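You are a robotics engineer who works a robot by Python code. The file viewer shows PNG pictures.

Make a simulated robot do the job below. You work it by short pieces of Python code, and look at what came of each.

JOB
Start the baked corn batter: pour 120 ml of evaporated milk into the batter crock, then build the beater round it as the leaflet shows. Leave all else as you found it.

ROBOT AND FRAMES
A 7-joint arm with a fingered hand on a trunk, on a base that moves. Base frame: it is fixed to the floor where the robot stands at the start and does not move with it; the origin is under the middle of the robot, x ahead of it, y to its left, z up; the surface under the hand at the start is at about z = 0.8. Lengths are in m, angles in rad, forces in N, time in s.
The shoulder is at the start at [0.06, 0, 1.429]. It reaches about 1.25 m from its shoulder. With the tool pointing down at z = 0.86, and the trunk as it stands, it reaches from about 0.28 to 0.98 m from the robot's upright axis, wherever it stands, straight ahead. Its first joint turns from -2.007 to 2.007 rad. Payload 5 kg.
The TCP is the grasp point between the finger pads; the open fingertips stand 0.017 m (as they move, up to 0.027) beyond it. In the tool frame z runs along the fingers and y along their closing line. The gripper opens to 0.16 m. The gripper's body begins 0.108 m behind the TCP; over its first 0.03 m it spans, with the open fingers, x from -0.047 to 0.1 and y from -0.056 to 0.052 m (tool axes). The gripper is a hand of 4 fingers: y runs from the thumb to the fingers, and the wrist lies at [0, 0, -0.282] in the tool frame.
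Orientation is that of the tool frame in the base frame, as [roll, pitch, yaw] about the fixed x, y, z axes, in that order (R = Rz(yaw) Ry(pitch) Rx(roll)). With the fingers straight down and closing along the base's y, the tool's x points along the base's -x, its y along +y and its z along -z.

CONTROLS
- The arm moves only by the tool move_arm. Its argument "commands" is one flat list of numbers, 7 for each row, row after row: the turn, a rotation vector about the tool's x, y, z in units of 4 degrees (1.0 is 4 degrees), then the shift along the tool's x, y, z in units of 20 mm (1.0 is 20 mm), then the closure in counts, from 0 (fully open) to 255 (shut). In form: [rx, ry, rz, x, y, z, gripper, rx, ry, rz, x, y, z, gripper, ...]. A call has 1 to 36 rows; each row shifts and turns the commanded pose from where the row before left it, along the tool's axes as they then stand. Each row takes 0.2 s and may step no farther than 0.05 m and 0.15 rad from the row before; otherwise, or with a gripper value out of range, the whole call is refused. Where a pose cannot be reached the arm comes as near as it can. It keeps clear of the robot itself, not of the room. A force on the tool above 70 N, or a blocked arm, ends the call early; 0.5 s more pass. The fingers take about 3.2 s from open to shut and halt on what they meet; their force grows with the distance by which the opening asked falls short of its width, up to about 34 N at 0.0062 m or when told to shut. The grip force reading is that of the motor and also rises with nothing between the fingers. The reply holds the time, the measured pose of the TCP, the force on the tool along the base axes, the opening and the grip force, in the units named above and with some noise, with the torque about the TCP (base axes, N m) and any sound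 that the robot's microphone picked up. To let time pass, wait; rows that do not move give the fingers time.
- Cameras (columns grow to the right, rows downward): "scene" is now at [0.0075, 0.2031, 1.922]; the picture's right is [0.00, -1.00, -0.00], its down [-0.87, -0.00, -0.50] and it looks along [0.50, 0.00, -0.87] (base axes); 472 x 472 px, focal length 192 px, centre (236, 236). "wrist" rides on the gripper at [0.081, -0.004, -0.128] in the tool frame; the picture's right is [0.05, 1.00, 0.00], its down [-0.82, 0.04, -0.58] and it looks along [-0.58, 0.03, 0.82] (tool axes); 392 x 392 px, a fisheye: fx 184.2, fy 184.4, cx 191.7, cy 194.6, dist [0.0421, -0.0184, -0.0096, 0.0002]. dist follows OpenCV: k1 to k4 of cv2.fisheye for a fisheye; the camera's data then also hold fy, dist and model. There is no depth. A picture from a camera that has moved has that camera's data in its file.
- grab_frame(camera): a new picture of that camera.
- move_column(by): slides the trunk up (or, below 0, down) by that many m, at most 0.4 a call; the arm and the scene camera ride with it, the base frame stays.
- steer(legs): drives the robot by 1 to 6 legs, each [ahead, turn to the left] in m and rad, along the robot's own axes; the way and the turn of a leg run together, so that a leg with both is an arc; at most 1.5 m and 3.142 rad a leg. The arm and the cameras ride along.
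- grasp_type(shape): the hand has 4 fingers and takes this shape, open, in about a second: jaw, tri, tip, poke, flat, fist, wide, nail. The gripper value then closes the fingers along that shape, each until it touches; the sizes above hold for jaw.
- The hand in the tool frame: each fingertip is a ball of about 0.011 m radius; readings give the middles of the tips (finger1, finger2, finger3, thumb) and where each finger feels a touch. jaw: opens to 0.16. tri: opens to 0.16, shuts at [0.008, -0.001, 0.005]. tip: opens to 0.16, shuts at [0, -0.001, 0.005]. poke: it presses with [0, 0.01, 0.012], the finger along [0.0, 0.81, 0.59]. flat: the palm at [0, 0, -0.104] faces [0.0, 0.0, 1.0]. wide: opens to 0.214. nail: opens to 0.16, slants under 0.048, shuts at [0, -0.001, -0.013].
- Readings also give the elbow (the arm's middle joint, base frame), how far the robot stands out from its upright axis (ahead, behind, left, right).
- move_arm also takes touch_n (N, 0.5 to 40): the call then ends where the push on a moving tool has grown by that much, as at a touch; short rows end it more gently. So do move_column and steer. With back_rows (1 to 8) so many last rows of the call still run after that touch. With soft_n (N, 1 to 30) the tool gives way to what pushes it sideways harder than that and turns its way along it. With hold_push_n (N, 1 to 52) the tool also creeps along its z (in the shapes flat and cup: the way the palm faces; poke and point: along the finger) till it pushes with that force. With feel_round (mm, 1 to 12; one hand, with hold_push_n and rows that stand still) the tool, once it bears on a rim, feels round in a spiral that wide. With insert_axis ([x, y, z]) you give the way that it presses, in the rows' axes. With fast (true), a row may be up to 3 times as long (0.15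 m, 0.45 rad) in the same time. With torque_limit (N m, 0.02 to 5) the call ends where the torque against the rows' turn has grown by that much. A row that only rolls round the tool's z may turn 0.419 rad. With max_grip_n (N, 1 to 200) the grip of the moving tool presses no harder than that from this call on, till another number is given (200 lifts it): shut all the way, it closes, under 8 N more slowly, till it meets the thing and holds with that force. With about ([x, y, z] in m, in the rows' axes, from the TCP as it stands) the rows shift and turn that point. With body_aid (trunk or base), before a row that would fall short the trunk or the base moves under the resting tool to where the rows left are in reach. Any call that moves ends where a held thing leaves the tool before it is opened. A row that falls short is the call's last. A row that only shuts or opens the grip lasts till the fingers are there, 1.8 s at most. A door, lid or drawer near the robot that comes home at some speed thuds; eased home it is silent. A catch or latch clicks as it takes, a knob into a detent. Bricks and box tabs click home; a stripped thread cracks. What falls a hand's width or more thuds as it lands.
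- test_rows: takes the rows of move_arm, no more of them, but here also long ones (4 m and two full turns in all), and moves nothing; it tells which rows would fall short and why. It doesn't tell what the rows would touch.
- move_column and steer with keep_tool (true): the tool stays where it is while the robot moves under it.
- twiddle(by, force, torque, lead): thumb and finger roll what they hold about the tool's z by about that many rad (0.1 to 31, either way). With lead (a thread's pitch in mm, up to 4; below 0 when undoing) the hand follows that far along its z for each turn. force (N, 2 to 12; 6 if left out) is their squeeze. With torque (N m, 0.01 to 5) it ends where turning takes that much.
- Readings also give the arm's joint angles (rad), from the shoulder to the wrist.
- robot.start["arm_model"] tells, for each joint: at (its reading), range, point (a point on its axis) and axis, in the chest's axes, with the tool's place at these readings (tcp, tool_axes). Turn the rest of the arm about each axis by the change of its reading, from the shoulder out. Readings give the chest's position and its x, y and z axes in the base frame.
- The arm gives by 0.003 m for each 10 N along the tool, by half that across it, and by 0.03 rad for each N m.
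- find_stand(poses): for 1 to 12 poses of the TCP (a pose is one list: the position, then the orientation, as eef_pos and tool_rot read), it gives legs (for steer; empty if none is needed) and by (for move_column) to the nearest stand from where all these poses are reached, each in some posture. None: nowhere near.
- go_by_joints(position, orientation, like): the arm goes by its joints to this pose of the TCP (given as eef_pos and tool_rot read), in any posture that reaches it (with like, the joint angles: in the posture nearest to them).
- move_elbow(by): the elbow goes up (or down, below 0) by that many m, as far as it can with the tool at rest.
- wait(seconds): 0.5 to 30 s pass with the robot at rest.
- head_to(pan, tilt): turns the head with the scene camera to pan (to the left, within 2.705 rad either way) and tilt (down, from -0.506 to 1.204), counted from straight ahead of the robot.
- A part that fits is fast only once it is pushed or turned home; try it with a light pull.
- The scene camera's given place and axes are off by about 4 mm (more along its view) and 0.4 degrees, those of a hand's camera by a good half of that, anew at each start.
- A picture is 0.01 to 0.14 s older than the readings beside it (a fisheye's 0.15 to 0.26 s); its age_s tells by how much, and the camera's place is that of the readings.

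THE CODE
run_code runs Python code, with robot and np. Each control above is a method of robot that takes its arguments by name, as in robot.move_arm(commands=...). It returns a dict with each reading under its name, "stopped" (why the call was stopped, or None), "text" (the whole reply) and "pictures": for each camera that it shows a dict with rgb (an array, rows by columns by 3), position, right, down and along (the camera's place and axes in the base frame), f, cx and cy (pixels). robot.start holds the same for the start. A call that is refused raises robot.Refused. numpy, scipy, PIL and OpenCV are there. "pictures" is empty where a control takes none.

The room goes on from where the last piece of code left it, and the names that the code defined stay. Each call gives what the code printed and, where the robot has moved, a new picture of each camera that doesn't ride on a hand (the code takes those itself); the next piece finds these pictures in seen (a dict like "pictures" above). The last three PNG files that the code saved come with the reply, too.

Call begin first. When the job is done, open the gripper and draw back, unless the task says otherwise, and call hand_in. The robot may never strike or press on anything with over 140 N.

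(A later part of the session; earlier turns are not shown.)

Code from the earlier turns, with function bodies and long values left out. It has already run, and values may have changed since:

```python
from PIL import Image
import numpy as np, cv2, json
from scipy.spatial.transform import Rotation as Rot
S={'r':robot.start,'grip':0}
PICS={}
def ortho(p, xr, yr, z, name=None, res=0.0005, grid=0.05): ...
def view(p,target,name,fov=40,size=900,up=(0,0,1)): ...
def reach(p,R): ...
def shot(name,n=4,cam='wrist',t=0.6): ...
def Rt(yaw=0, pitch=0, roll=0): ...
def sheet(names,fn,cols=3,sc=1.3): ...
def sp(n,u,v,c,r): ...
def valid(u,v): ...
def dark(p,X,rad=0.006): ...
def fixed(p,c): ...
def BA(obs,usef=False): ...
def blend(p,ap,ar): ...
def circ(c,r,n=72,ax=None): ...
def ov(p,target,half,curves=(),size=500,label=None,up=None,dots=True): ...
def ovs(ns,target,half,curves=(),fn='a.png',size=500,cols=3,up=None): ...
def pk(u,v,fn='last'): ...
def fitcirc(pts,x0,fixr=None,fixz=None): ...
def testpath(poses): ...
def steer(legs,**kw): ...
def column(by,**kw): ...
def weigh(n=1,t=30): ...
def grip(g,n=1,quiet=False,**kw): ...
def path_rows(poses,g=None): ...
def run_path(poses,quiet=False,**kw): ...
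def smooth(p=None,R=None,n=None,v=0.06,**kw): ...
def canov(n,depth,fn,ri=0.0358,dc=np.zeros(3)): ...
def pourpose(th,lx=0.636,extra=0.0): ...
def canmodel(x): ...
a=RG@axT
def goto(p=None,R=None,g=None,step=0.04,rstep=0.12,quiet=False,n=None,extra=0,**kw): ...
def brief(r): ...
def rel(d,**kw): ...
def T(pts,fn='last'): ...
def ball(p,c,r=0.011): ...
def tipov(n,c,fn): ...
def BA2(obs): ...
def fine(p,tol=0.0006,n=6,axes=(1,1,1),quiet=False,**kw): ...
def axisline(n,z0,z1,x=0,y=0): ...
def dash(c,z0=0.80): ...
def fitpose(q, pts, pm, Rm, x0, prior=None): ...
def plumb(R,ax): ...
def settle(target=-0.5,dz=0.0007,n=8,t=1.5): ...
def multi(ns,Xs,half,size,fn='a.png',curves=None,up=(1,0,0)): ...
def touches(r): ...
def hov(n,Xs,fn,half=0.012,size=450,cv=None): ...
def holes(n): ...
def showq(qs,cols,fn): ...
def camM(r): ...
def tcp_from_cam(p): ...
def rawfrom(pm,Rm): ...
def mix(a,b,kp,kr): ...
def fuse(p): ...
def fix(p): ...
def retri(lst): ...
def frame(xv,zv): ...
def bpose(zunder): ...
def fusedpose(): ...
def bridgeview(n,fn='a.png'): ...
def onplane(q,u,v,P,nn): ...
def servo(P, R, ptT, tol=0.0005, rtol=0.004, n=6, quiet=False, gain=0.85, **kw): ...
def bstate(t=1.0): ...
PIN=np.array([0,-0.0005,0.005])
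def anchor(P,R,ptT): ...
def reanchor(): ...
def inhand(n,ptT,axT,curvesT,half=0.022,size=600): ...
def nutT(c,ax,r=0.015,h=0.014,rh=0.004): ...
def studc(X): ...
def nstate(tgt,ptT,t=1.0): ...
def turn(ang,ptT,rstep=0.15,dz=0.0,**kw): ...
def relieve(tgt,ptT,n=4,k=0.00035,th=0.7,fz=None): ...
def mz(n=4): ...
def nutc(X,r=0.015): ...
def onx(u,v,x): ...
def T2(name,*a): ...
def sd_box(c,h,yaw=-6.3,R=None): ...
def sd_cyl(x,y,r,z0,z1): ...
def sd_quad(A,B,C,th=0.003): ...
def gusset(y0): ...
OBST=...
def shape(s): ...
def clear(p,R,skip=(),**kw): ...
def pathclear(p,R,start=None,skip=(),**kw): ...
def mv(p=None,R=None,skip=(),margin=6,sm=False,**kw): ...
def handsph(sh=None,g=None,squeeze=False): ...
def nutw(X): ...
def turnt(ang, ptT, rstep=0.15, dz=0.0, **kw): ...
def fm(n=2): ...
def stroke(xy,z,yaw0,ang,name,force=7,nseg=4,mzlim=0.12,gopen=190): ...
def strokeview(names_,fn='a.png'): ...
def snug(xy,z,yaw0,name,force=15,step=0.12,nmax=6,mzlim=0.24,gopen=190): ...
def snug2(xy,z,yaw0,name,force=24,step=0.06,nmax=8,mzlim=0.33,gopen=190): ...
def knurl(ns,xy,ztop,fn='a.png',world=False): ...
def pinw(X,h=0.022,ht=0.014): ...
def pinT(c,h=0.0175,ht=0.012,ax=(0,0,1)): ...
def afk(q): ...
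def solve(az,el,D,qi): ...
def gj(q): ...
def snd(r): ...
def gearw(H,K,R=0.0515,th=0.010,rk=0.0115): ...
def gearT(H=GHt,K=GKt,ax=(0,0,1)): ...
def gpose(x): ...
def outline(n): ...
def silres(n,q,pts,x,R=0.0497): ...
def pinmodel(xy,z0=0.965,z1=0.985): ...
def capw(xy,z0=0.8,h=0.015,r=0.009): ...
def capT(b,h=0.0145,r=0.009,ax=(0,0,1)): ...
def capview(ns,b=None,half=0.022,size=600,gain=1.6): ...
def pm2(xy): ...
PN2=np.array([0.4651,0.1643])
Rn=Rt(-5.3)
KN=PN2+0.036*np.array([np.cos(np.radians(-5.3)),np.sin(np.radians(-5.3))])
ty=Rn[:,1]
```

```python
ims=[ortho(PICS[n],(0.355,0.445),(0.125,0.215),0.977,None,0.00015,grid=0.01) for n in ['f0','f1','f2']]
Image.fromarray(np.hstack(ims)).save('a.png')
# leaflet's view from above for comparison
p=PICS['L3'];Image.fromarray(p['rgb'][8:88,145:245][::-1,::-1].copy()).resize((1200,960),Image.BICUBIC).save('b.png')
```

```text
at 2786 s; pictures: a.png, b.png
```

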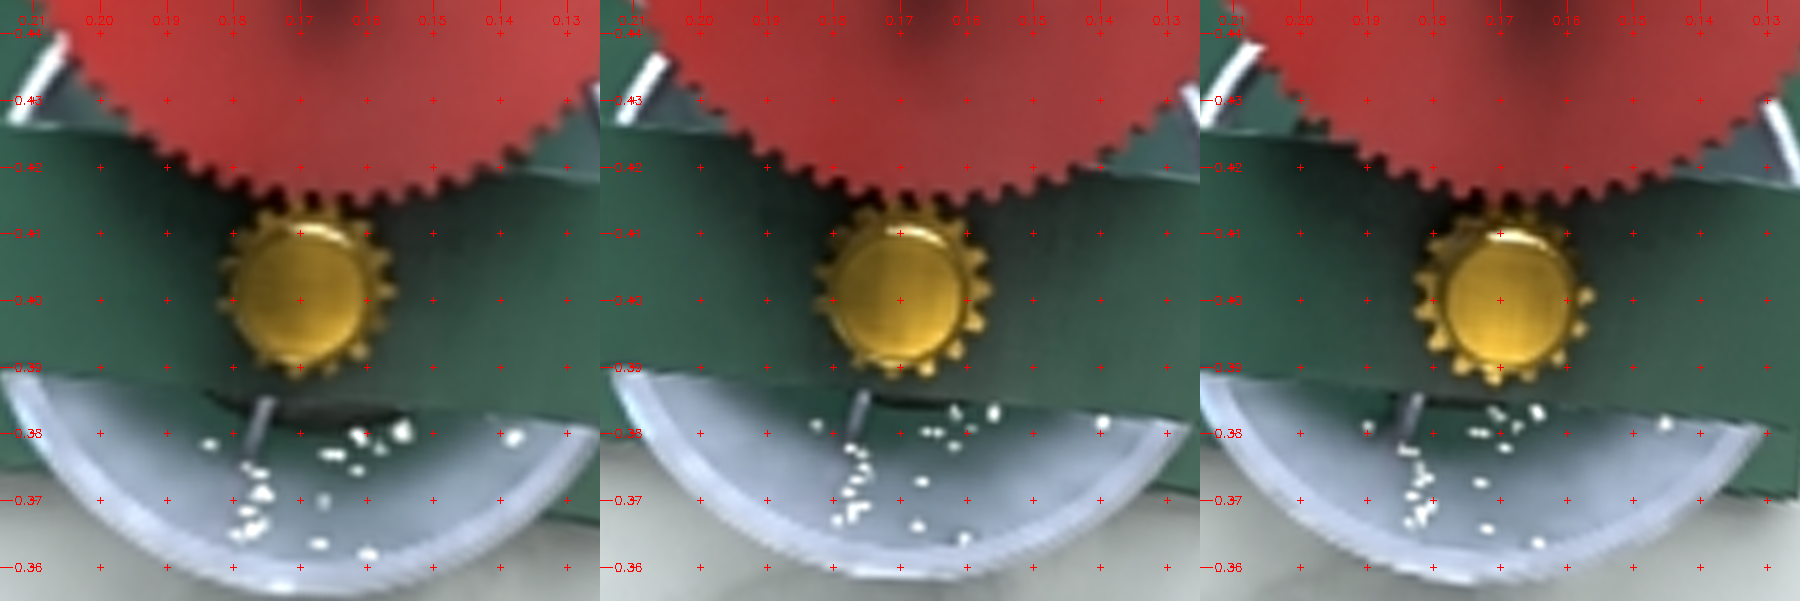

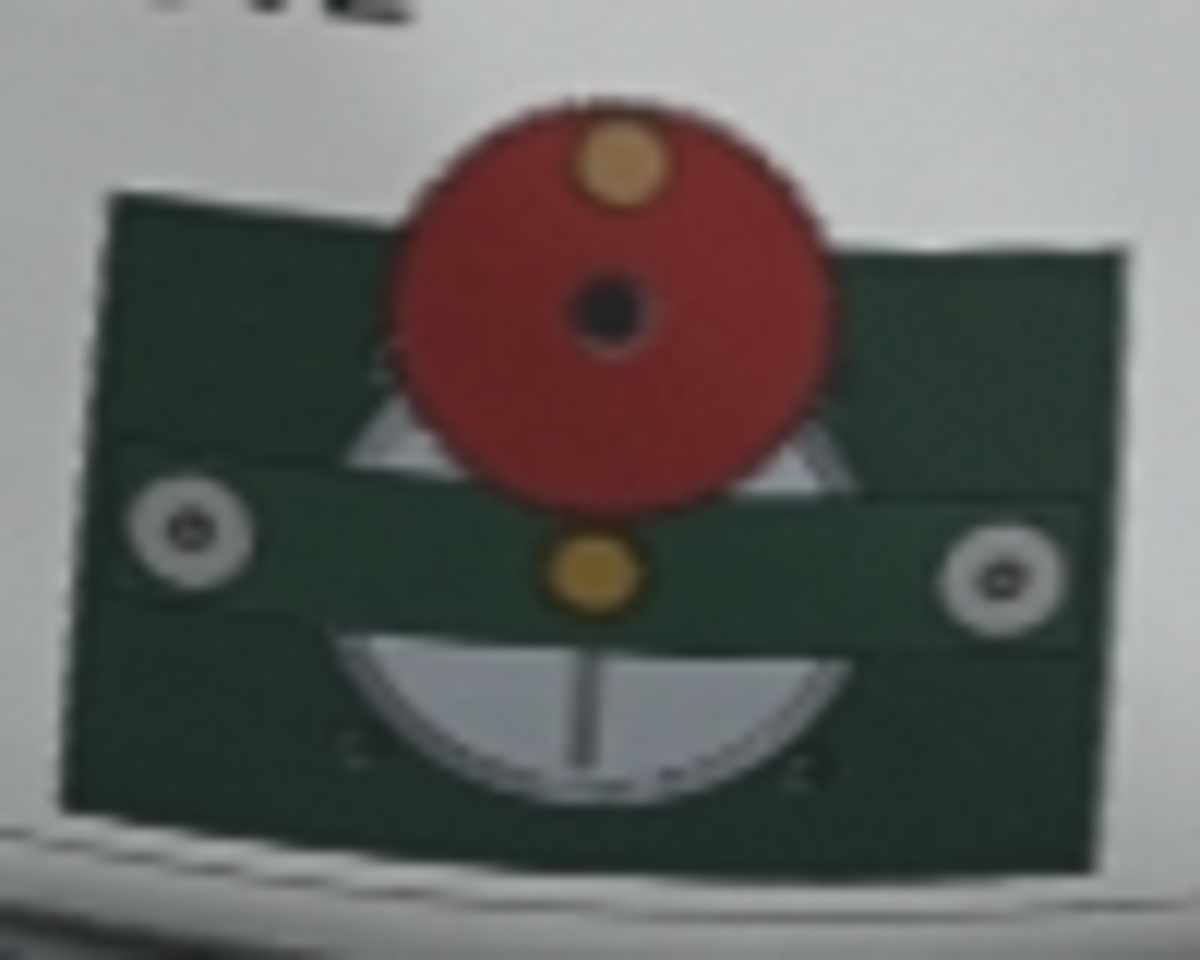

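```python
p_=np.r_[KN,1.010]
goto(p_-ty*0.010,step=0.004,quiet=True,touch_n=4)
goto(p_-ty*0.0130,step=0.001,quiet=True,touch_n=4);print(touches(S['r']))
goto(p_,step=0.004,quiet=True);rel([0,0,0.04],quiet=True,step=0.01,touch_n=4)
TH=np.array(S['r']['fingertips'][3]);print(TH)
tx=-Rn[:,0];PC=np.array([0.4013,0.1693,0.9812])
st=PC-tx*0.030
print(clear(st-Rn@TH,Rn)[:4])
mv(st+[0,0,0.06]-Rn@TH,Rn,sm=True)
mv(st+[0,0,0.012]-Rn@TH,Rn,step=0.01,touch_n=4,margin=1)
servo(st,Rn,TH,tol=0.001,rtol=0.008,n=3,gain=0.6,touch_n=4)
shot('f3',6)
for i in range(20):
    rel(tx*0.0006,quiet=True)
    r,e=nstate(PC,TH,t=1.5)
    if r['mean force'][0]<-1.5:break
shot('f4',6)
rel(-tx*0.008,quiet=True,step=0.002);rel([0,0,0.05],quiet=True,step=0.01)
mv(np.r_[KN,1.045],Rn,sm=True);shot('f5',6)
ims=[ortho(PICS[n],(0.355,0.445),(0.125,0.215),0.977,None,0.00015,grid=0.01) for n in ['f0','f5']]
Image.fromarray(np.hstack(ims)).save('a.png')
```

```text
['touch: [-, [0.0001, 0.0253, 0.0059], -, -]']
[ 0.     -0.0375  0.0042]
[(3, 'shaft', 'thumb'), (4, 'bridge', 'finger'), (9, 'nutL', 'finger'), (16, 'postL', 'finger')]
  servo [-2.   1.5 12.1] [-1.9 -4.4 -5.6]
  servo [ 1.  -0.   4.9] [-2.7 -4.1  3.7]
  servo [-1.2 -0.4  1. ] [-2.5 -3.2  3.7]
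  servo [1.1 0.3 0. ] [-2.4 -3.3  4.2]
[-29.   3.   1.] [0.03, -0.19, -0.17] [0.02, 0.0, -0.02] 0.047 0.1 []
[-28.2   1.8   0.6] [-0.02, 0.04, -0.13] [0.05, 0.01, -0.02] 0.047 0.0 []
[-27.8   2.1   1.9] [0.19, 0.15, -0.1] [0.0, 0.0, 0.0] 0.047 0.1 []
[-26.9   1.8   1.3] [-0.11, 0.0, -0.25] [0.05, 0.02, 0.01] 0.047 0.1 []
[-26.9   1.8   1.3] [0.03, -0.06, -0.03] [0.02, 0.02, 0.0] 0.047 0.0 []
[-26.1   1.7   1.3] [0.07, 0.23, -0.09] [0.01, 0.0, -0.01] 0.047 0.0 []
[-24.1   3.1   1.4] [-0.26, -0.01, -0.15] [0.0, 0.01, 0.02] 0.047 0.1 []
[-24.1   3.1   1.4] [-0.26, 0.01, 0.04] [-0.01, -0.01, -0.03] 0.047 0.1 []
[-23.6   2.8   1. ] [-0.45, 0.03, -0.01] [0.0, 0.01, -0.04] 0.047 0.1 ['touch: [-, -, -, [-0.0117, -0.0363, 0.0044]]']
[-23.2   1.9   0.7] [-0.68, 0.18, -0.06] [0.03, 0.0, -0.02] 0.049 0.0 ['touch: [-, -, -, [-0.0108, -0.0369, 0.0053]]']
[-22.5   1.6   3.1] [-0.48, -0.35, 0.2] [-0.05, -0.01, -0.01] 0.0472 0.0 ['touch: [-, -, -, [-0.0109, -0.0362, 0.0067]]']
[-22.5   1.7   3.1] [-0.54, -0.11, 0.06] [0.01, 0.01, 0.0] 0.0472 0.0 ['touch: [-, -, -, [-0.0108, -0.0355, 0.0065]]']
[-20.8   2.    0.7] [-0.75, 0.21, 0.41] [0.01, -0.02, -0.03] 0.0466 0.0 ['touch: [-, -, -, [-0.0113, -0.037, 0.0039]]']
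[-20.8   2.    0.7] [-0.97, 0.32, 0.1] [-0.01, -0.03, -0.02] 0.0473 0.0 ['touch: [-, -, -, [-0.011, -0.0373, 0.004]]']
[-20.1   2.    0.8] [-2.55, -0.17, 0.57] [-0.04, -0.01, -0.1] 0.0469 0.0 ['touch: [-, -, -, [-0.0103, -0.0393, 0.0043]]']
at 2839 s; pictures: scene, a.png
```

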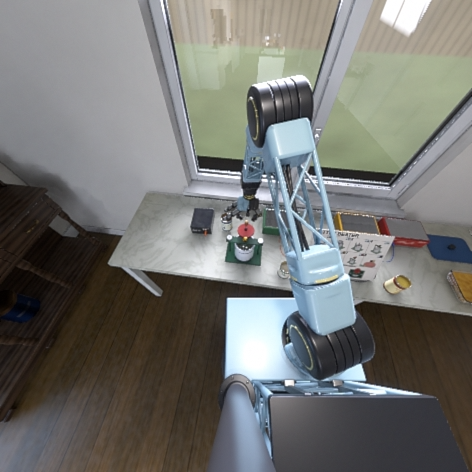

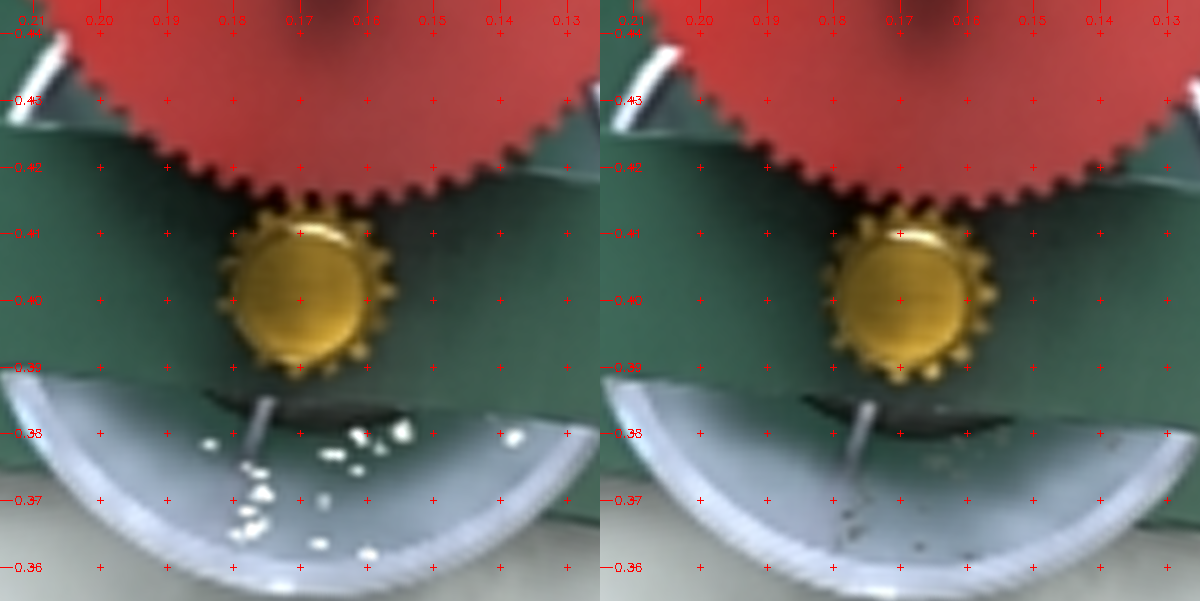

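```python
PC2=np.array([0.4011,0.1690])
print(clear(np.r_[PC2,0.9858],Rn,skip=('shaft',),g=203)[:4]);print(clear(np.r_[PC2+[0.002,0],0.9858],Rn,skip=('shaft',),g=225,squeeze=True)[:4])
mv(np.r_[PC2,1.045],Rn,sm=True);grip(203,3,quiet=True)
mv(np.r_[PC2,1.0],Rn,step=0.01,touch_n=4,skip=('shaft',),margin=2)
servo(np.r_[PC2,0.992],Rn,PIN,tol=0.0007,rtol=0.007,n=3,gain=0.6,touch_n=4)
rel([0,0,-0.0095],quiet=True,step=0.003,touch_n=4)
r,e=nstate(np.r_[PC2,0.981],PIN)
shot('f6',6)
c=np.array([0,-0.0005,0.0035])
showq([inhand('f6',c+[0,0,0.008],0,pinT(c),0.035,700)],1,'a.png')
```

```text
[(0, 'bridge', 'finger'), (8, 'gear', 'finger'), (13, 'barm', 'finger'), (24, 'nutL', 'idle')]
[(0, 'bridge', 'finger'), (3, 'nutL', 'idle'), (4, 'gear', 'finger'), (10, 'barm', 'finger')]
  servo [-0.6 -0.   3.1] [-1.6  1.2 -5.3]
  servo [ 0.6 -0.8  0.4] [-2.2  0.1  3.6]
  servo [-0.9  0.1  0.4] [-2.1  0.1  2.9]
  servo [-0.9  0.1  0.4] [-2.1  0.1  2.9]
[ 1.4 -1.4  3.2] [-0.01, 0.13, 0.05] [0.02, -0.01, -0.03] 0.0322 0.0 []
at 2851 s; pictures: scene, a.png
```

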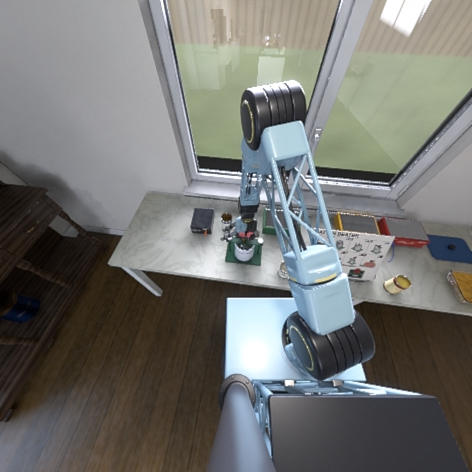

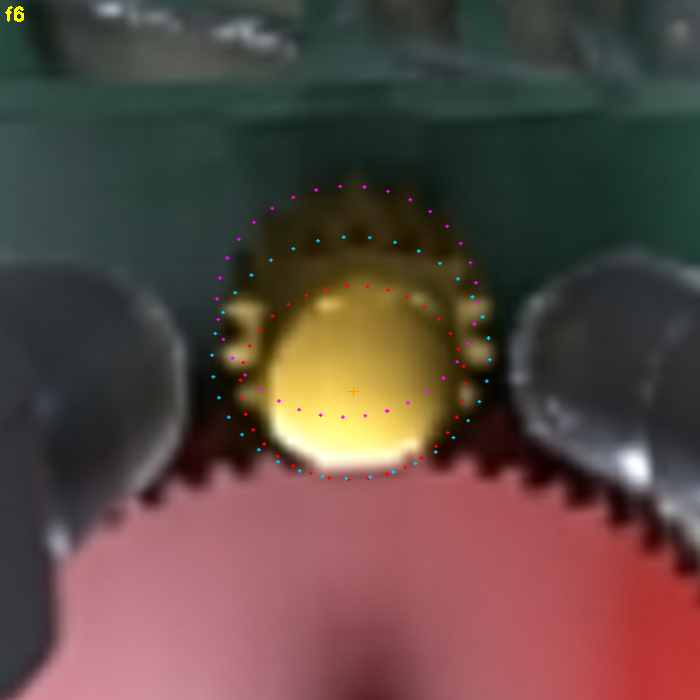

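```python
rel([0,0.0004,-0.0027],quiet=True,step=0.001,touch_n=4)
r,e=nstate(np.r_[PC2,0.981],PIN)
shot('f7',4)
grip(214,1,quiet=True,max_grip_n=8);r=grip(230,6,max_grip_n=8);snd(r)
r,e0=nstate(np.r_[PC2,0.981],PIN)
shot('f8',4)
showq([inhand(n,c+[0,0,0.008],0,pinT(c-[0,0,0.0005]),0.035,600) for n in ['f7','f8']],2,'a.png')
```

```text
[ 0.2 -0.  -0. ] [-0.1, -0.11, 0.01] [-0.01, 0.0, -0.01] 0.0322 0.0 []
time:2856.2 | eef_pos:[0.401, 0.1699, 0.9853] | tool_rot:[-3.139, 0.0, 3.052] | wrist_force:[0.4, 3.1, 0.5] | mean force:[0.04, 1.73, -0.02] | moment:[0.01, 0.01, 0.01] | gripper_width:0.0216 | gripper_force:7.9
    ['touch: [-, [0.0, 0.011, 0.0051], -, [0.0002, -0.0121, 0.0039]]', 'stops so far: 1']
   tips [[0.0292, 0.0942, 0.0039], [-0.0003, 0.0197, 0.0062], [-0.03, 0.0944, 0.0041], [-0.0005, -0.0219, 0.0026]]
[ 0.2  0.6 -0.6] [0.18, 2.56, 0.12] [0.04, -0.01, 0.01] 0.0216 8.1 ['touch: [-, [0.0004, 0.0107, 0.0058], -, [0.0002, -0.0124, 0.0041]]']
at 2858 s; pictures: scene, a.png
```

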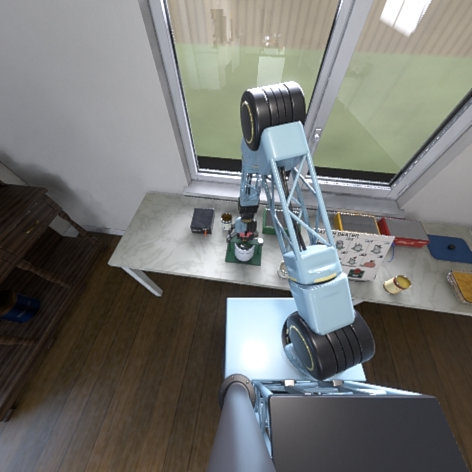

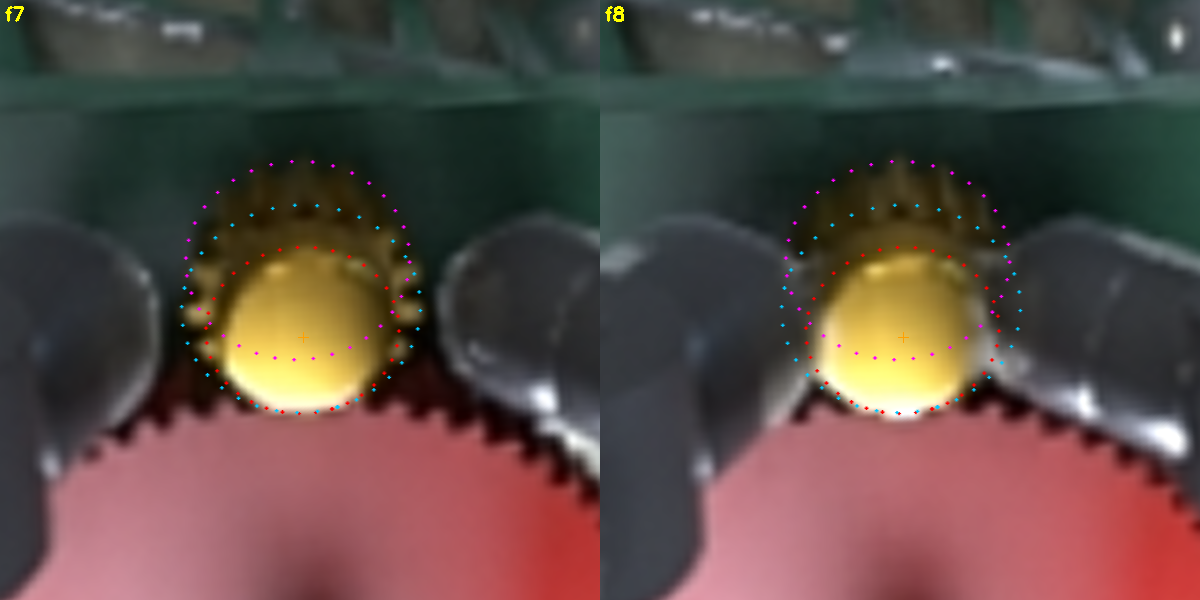

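```python
rel([0,0.0009,0],quiet=True);r,e=nstate(np.r_[PC2,0.981],PIN)
for i in range(5):
    r=rel([0,0,0.0012],quiet=True);snd(r);r,e=nstate(np.r_[PC2,0.981],PIN,t=1.5)
    if r['mean force'][2]<-1.9 and e[2]>0.001:break
for i in range(5):
    r=rel([0.0006,0,0],quiet=True);snd(r);r,e=nstate(np.r_[PC2,0.981],PIN,t=2)
    if r['mean force'][0]<-0.8 or e[0]>0.0022:break
shot('f9',4)
showq([inhand(n,c+[0,0,0.008],0,pinT(c-[0,0,0.0005]),0.035,600) for n in ['f8','f9']],2,'a.png')
```

```text
[-0.   1.4  0.1] [0.58, 0.28, 0.42] [0.0, -0.01, 0.0] 0.0212 7.9 ['touch: [-, [0.0, 0.0095, 0.0055], -, [0.0002, -0.0123, 0.0036]]']
[-0.5  1.6  0.5] [1.6, 0.15, 0.11] [0.02, -0.01, 0.02] 0.0211 8.1 ['touch: [-, [0.0003, 0.0097, 0.0058], -, [0.0004, -0.0119, 0.004]]']
[-1.1  1.3  0.4] [1.45, -0.07, -1.05] [-0.01, -0.04, 0.02] 0.0211 8.2 ['touch: [-, [0.0002, 0.0093, 0.0058], -, [0.0001, -0.0127, 0.0056]]']
[0.8 1.4 3.2] [0.04, 0.61, -1.91] [-0.02, 0.01, 0.03] 0.021 7.4 ['touch: [-, [0.0003, 0.01, 0.0059], -, [-0.0003, -0.0123, 0.0054]]']
[0.8 1.4 3.2] [0.13, 0.59, -2.13] [-0.02, -0.01, 0.02] 0.021 7.8 ['touch: [-, [0.0009, 0.0099, 0.0058], -, [-0.0003, -0.0121, 0.0055]]']
[1.8 1.4 3.7] [0.0, 0.1, -2.15] [0.02, 0.0, 0.0] 0.021 8.4 ['touch: [-, [-0.0004, 0.0101, 0.0059], -, [0.001, -0.0122, 0.0053]]']
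[1.8 1.4 3.7] [0.15, 0.05, -2.16] [0.01, 0.02, -0.02] 0.021 8.1 ['touch: [-, [0.0, 0.0103, 0.0062], -, [-0.0001, -0.0111, 0.0048]]']
[2.3 0.8 4.5] [-1.29, 0.09, -2.21] [0.02, 0.01, 0.01] 0.021 8.2 ['touch: [-, [-0.0002, 0.0096, 0.0058], -, [0.0006, -0.0117, 0.0048]]']
at 2876 s; pictures: scene, a.png
```

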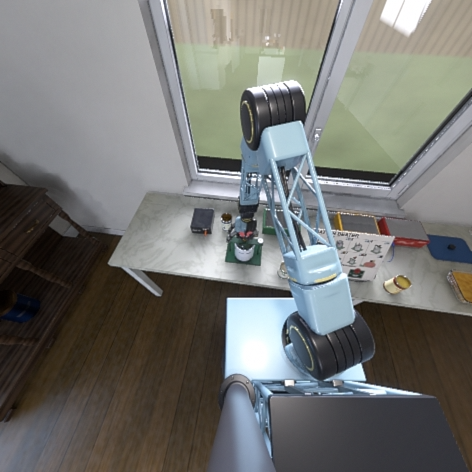

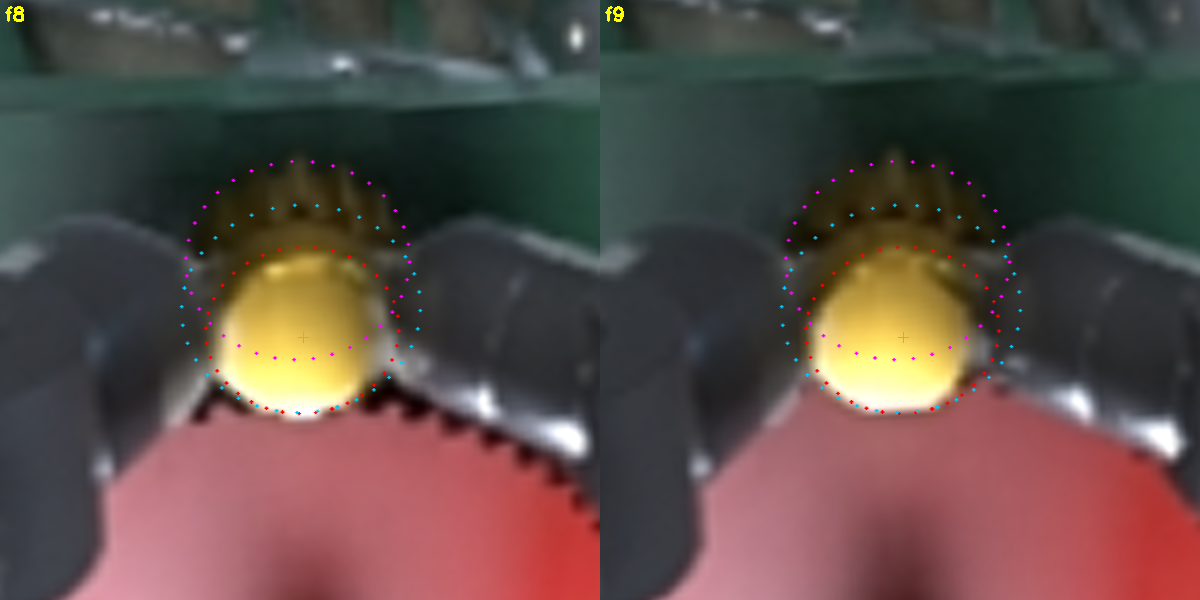

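```python
rel([-0.0002,0,0],quiet=True)
for i in range(7):
    r=rel([0,0,-0.001],quiet=True);snd(r);r,e=nstate(np.r_[PC2,0.981],PIN,t=1.5)
    if r['mean force'][2]>0.3:break
r=grip(216,2,quiet=True);snd(r);r=grip(203,2,quiet=True);snd(r)
r=rel([0,0,0.06],quiet=True,step=0.008,touch_n=4);snd(r)
grip(180,3,quiet=True)
mv(np.r_[KN,1.045],Rn,sm=True);shot('f10',8)
ims=[ortho(PICS[n],(0.355,0.445),(0.125,0.215),0.977,None,0.00015,grid=0.01) for n in ['f5','f10']]
Image.fromarray(np.hstack(ims)).save('a.png')
```

```text
[2.  1.4 2.6] [-1.11, -0.26, -1.87] [0.0, 0.03, -0.02] 0.021 7.8 ['touch: [-, [-0.0002, 0.0094, 0.0059], -, [-0.0005, -0.0119, 0.0043]]']
[3.5 0.8 1.7] [-1.06, 0.39, -0.35] [0.0, 0.01, 0.05] 0.0201 8.0 ['touch: [-, [-0.0001, 0.0099, 0.0058], -, [0.0003, -0.0123, 0.0038]]']
[0.9 1.  1.7] [-1.03, 0.29, 1.15] [0.01, -0.02, -0.02] 0.0201 7.9 ['touch: [-, [-0.0002, 0.0102, 0.0062], -, [0.0, -0.0125, 0.0045]]']
at 2892 s; pictures: scene, a.png
```

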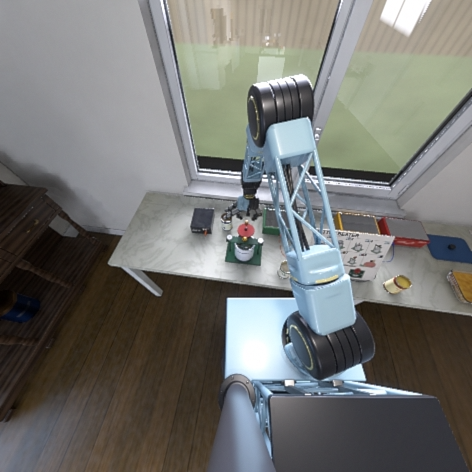

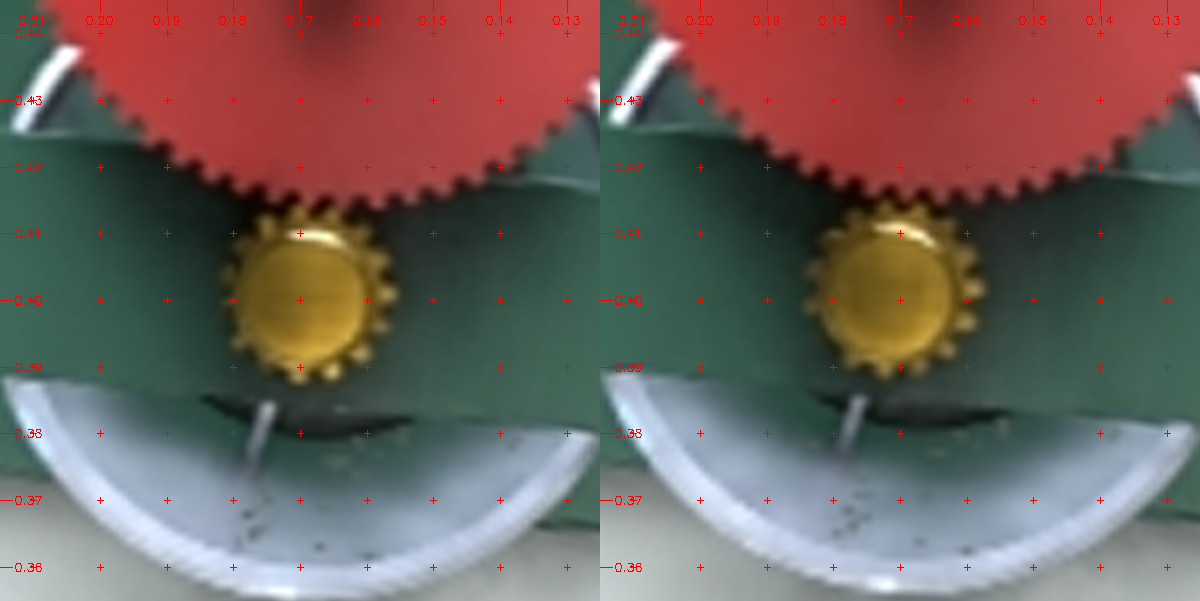

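```python
PC2=np.array([0.4012,0.1706])
mv(np.r_[PC2,1.045],Rn,sm=True);grip(203,3,quiet=True)
mv(np.r_[PC2,1.0],Rn,step=0.01,touch_n=4,skip=('shaft',),margin=2)
servo(np.r_[PC2,0.990],Rn,PIN,tol=0.0007,rtol=0.007,n=3,gain=0.6,touch_n=4)
rel([0,0,-0.006],quiet=True,step=0.003,touch_n=4)
servo(np.r_[PC2,0.9812],Rn,PIN,tol=0.0008,rtol=0.007,n=3,gain=0.6,touch_n=4)
shot('f11',4)
grip(214,1,quiet=True,max_grip_n=8);r=grip(230,6,quiet=True,max_grip_n=8);snd(r)
r,e=nstate(np.r_[PC2,0.981],PIN)
for i in range(6):
    F=np.array(r['mean force'])
    r=rel(np.r_[np.clip(F[:2]*0.0003,-0.0006,0.0006),0.0011],quiet=True);snd(r);r,e=nstate(np.r_[PC2,0.981],PIN,t=1.5)
    if r['mean force'][2]<-1.9 and e[2]>0.0015:break
print(S['r']['tool_rot'])
pc,Rc_=S['cmd'];Rn2=Rot.from_rotvec([0,-0.011,0]).as_matrix()@Rc_
goto(pc+Rc_@PIN-Rn2@PIN,Rn2,quiet=True);r,e=nstate(np.r_[PC2,0.981],PIN,t=2);print(S['r']['tool_rot'])
for i in range(7):
    F=np.array(r['mean force'])
    r=rel(np.r_[np.clip(F[:2]*0.0003,-0.0006,0.0006),-0.001],quiet=True);snd(r);r,e=nstate(np.r_[PC2,0.981],PIN,t=1.5)
    if r['mean force'][2]>0.0:break
r=grip(216,2,quiet=True);snd(r);r=grip(203,2,quiet=True);snd(r)
r=rel([0,0,0.06],quiet=True,step=0.008,touch_n=4);snd(r)
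grip(180,3,quiet=True)
mv(np.r_[KN,1.045],Rn,sm=True);shot('f12',8)
ims=[ortho(PICS[n],(0.355,0.445),(0.125,0.215),0.977,None,0.00015,grid=0.01) for n in ['f10','f12']]
Image.fromarray(np.hstack(ims)).save('a.png')
```

```text
servo [-0.5 -1.   4.4] [-1.7  1.1  3.3]
  servo [-0.7 -1.   1.9] [-2.2  0.1  2.6]
  servo [-0.6 -1.   1.9] [-2.2  0.1  2.5]
  servo [ 1.8 -0.5  1.3] [-2.5 -0.3  3.8]
  servo [0.3 1.3 2.2] [-1.4  0.9  3.3]
  servo [ 0.8 -0.5  1.7] [-2.4 -0.1  2.9]
  servo [ 0.4 -0.3  1.1] [-1.8  0.4  3.5]
  servo [-0.4  0.7  0.7] [-2.   0.4  3.1]
[-0.4  0.7  0.7] [-0.3, 0.75, 0.25] [0.0, 0.01, 0.0] 0.0206 8.3 ['touch: [-, [0.0008, 0.011, 0.006], -, [0.0007, -0.0126, 0.0048]]']
[-0.3  0.9  1. ] [-0.1, -0.12, -0.13] [-0.03, 0.02, 0.0] 0.0202 7.9 ['touch: [-, [-0.0001, 0.011, 0.0063], -, [-0.0005, -0.0123, 0.0044]]']
[-0.3  0.6  2.1] [-0.1, -1.29, -0.27] [0.0, 0.01, 0.0] 0.0188 8.3 ['touch: [-, [0.0004, 0.0105, 0.0061], -, [-0.0005, -0.0114, 0.0063]]']
[-0.4  2.   2.9] [0.05, -1.27, -2.48] [-0.01, 0.02, -0.01] 0.0187 7.6 ['touch: [-, [0.0002, 0.0106, 0.0061], -, [-0.0006, -0.012, 0.0057]]']
[-3.139, 0.0, 3.052]
[-0.2  1.5  3.2] [-0.13, -0.91, -2.36] [-0.05, -0.01, 0.01] 0.0184 8.7 ['touch: [-, [-0.0006, 0.0113, 0.0066], -, [0.0003, -0.0119, 0.0058]]']
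[-3.141, 0.012, 3.047]
[-0.   0.1  2.3] [0.14, 0.27, -2.26] [0.01, 0.01, 0.0] 0.0184 7.9 ['touch: [-, [0.0008, 0.0104, 0.0061], -, [0.0002, -0.0122, 0.0056]]']
[0.4 0.  1.6] [0.18, 0.79, 0.36] [0.01, -0.02, -0.01] 0.0183 7.9 ['touch: [-, [0.0, 0.0109, 0.0059], -, [0.0005, -0.0115, 0.0065]]']
at 2933 s; pictures: scene, a.png
```

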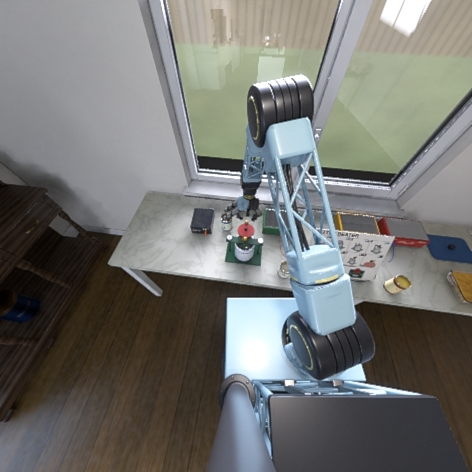

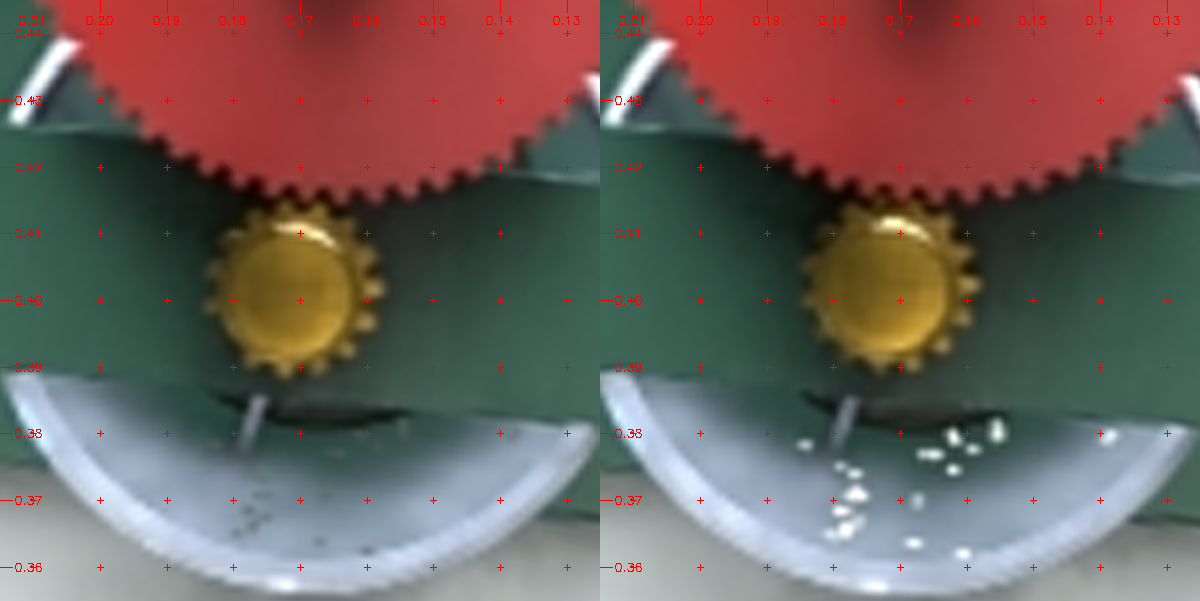

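```python
mv(np.r_[KN,1.010],Rn,step=0.008,touch_n=4);shot('f13',6)
goto(p_+ty*0.010,step=0.003,quiet=True,touch_n=4)
goto(p_+ty*0.019,step=0.001,quiet=True,touch_n=4);F,M=fm();print(F,touches(S['r']))
goto(p_,step=0.004,quiet=True);shot('f14',6)
goto(p_-ty*0.004,step=0.003,quiet=True,touch_n=4)
goto(p_-ty*0.0130,step=0.001,quiet=True,touch_n=4);F,M=fm();print(F,touches(S['r']))
goto(p_,step=0.004,quiet=True);shot('f15',6)
rel([0,0,0.06],quiet=True,step=0.01,touch_n=4)
ovs(['f13','f14','f15'],[0.435,0.167,0.96],0.11,[],'a.png',640,3,up=(1,0,0))
ims=[ortho(PICS[n],(0.355,0.445),(0.125,0.215),0.977,None,0.00015,grid=0.01) for n in ['f13','f14','f15']]
Image.fromarray(np.hstack(ims)).save('b.png')
```

```text
[-0.155 -0.31  -0.08 ] []
[-0.06   0.565 -0.07 ] ['touch: [-, [-0.0004, 0.0236, 0.0057], -, -]']
at 2951 s; pictures: scene, a.png, b.png
```

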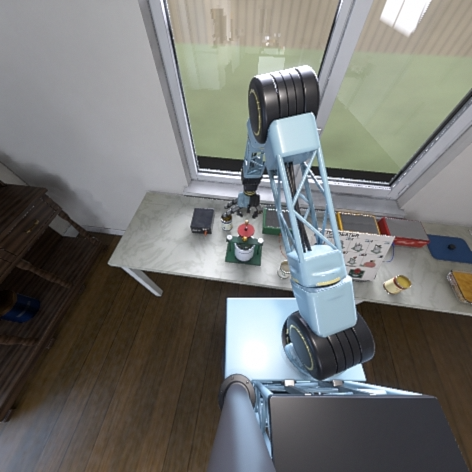

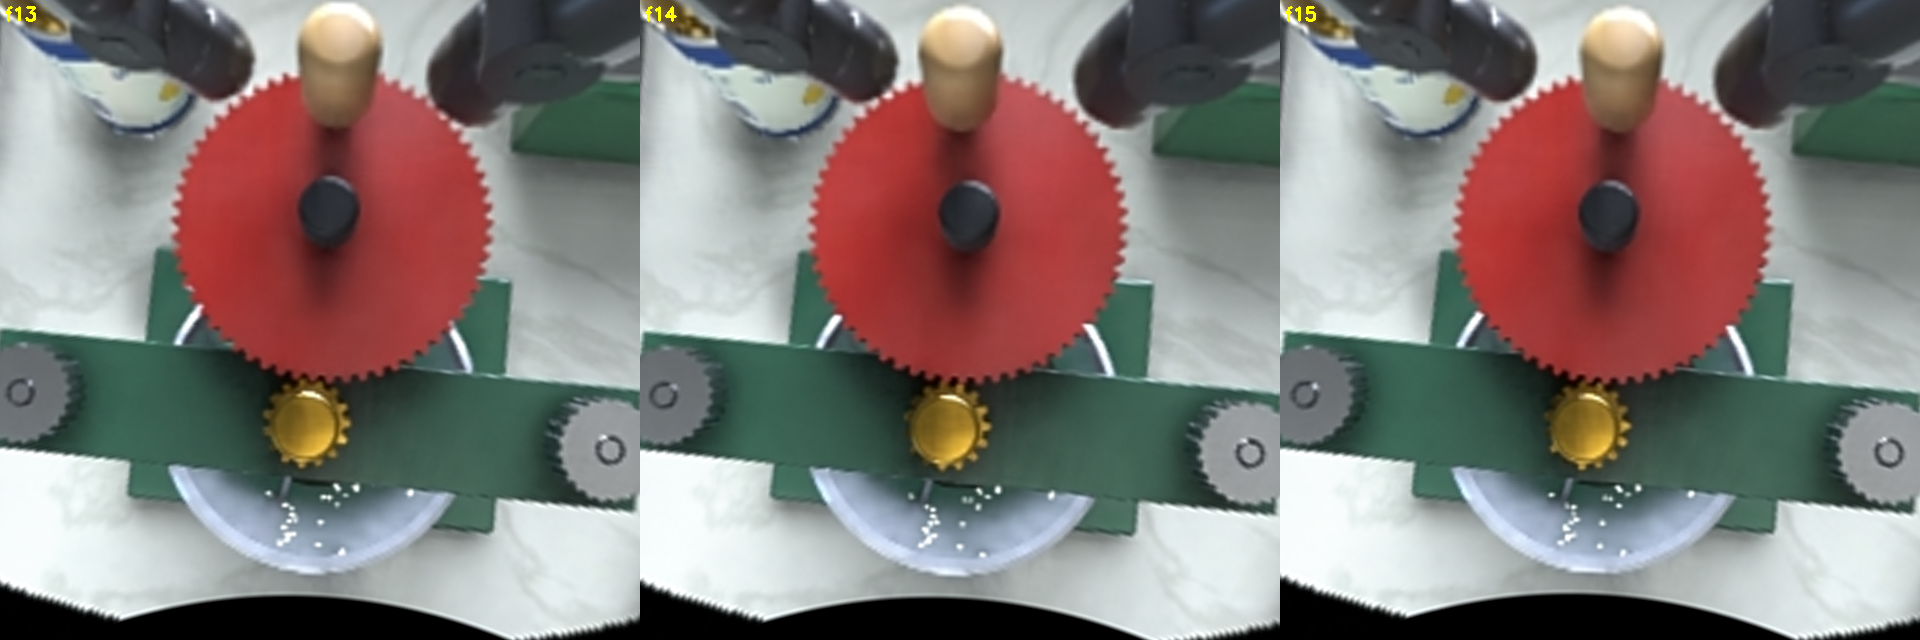

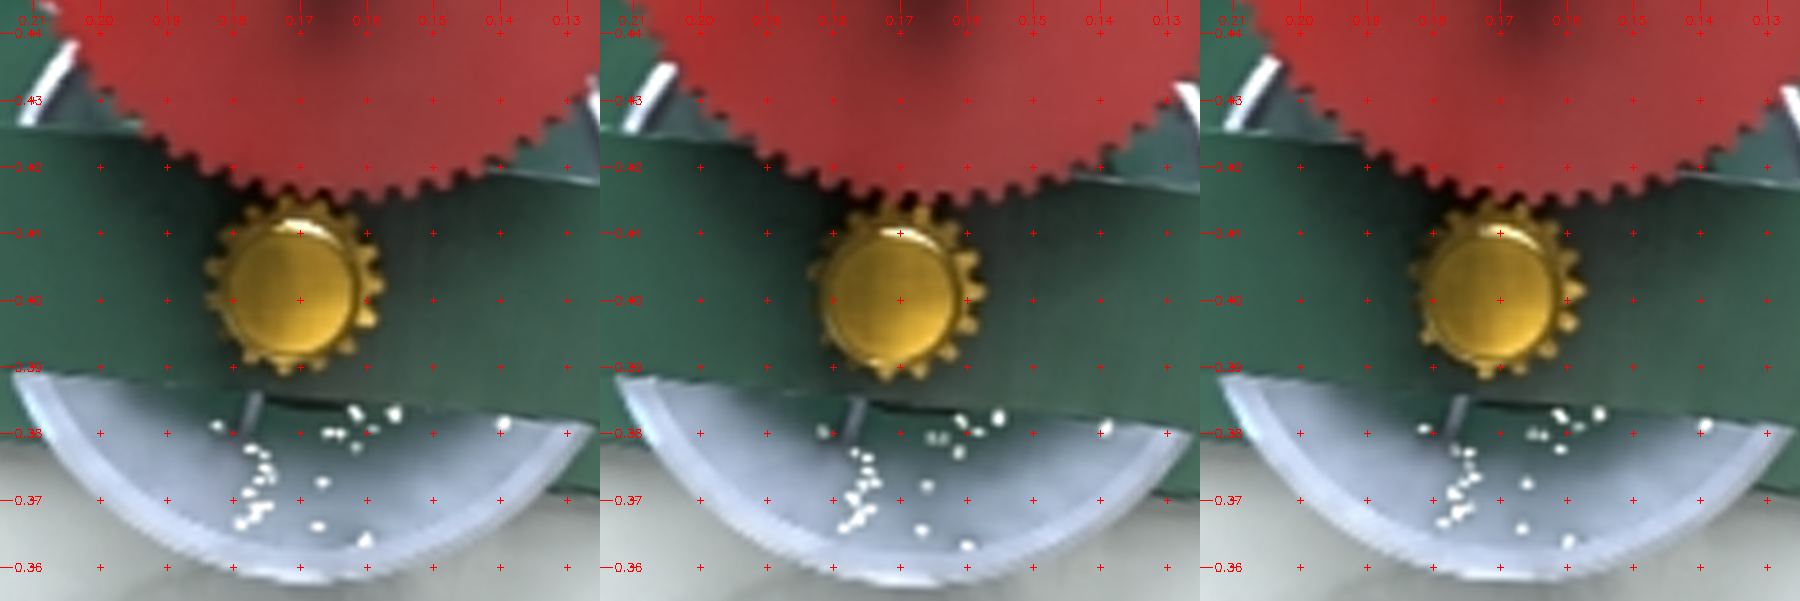

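```python
mv([0.45,0.16,1.12],Rn,sm=True)
grip(0,10,quiet=True,max_grip_n=200)
mv([0.30,0.17,1.10],Rt(-6,25),sm=True);shot('z0',8)
mv([0.30,-0.05,1.25],Rt(-6,10),sm=True);shot('z1',8)
mv([0.25,-0.35,1.30],Rt(-6,0),sm=True)
shot('z2',6,cam='scene')
view(PICS['z0'],[0.41,0.17,0.89],'a.png',62,900)
a=ortho(PICS['s0'],(0.05,0.9),(-1.3,0.7),0.83,None,0.0014,grid=0);b=ortho(PICS['z2'],(0.05,0.9),(-1.3,0.7),0.83,None,0.0014,grid=0)
Image.fromarray(np.vstack([a,b])).save('b.png')
sheet(['t1','z1'],'c.png',2,2)
print(S['r']['gripper_width'],S['r']['eef_pos'],touches(S['r']))
```

```text
Traceback (most recent call last):
  File "code199", line 4, in <module>
    mv([0.30,-0.05,1.25],Rt(-6,10),sm=True);shot('z1',8)
    ~~^^^^^^^^^^^^^^^^^^^^^^^^^^^^^^^^^^^^^
  File "code98", line 68, in mv
    r=smooth(p,R,**kw) if sm else go(p,R,**kw)
      ~~~~~~^^^^^^^^^^
  File "code29", line 24, in smooth
    return run_path([(p0+(p-p0)*k,R0@Rot.from_rotvec(rv*k).as_matrix()) for k in s],**kw)
  File "code29", line 10, in run_path
    if not t.startswith('every row'): raise RuntimeError(t)
                                      ^^^^^^^^^^^^^^^^^^^^^
RuntimeError: would fall short: row 8 (row 8: joint 4 at its end (1 is at the shoulder); short by 0.011 m and 0.0 rad; another posture of the arm reaches the last pose; with body_aid the robot looks for a place from which the rows are in reach)
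fingertips at the last pose, as now bent (base frame): [[0.28, 0.078, 1.26], [0.31, 0.039, 1.243], [0.339, 0.07, 1.27], [0.29, -0.142, 1.246]]
at 2960 s; pictures: scene
```

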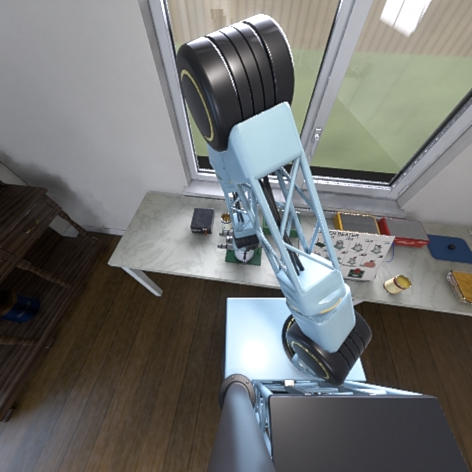

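```python
mv([0.37,-0.02,1.20],Rt(-6,0),sm=True);shot('z1',8)
mv([0.33,-0.38,1.30],Rt(-6,0),sm=True)
shot('z2',6,cam='scene')
view(PICS['z0'],[0.41,0.17,0.89],'a.png',62,900)
a=ortho(PICS['s0'],(0.05,0.9),(-1.3,0.7),0.83,None,0.0014,grid=0);b=ortho(PICS['z2'],(0.05,0.9),(-1.3,0.7),0.83,None,0.0014,grid=0)
Image.fromarray(np.vstack([a,b])).save('b.png')
sheet(['t1','z1'],'c.png',2,2)
print(S['r']['gripper_width'],S['r']['eef_pos'],touches(S['r']))
```

```text
0.1595 [0.3291, -0.3808, 1.3005] []
at 2971 s; pictures: scene, a.png, b.png, c.png
```

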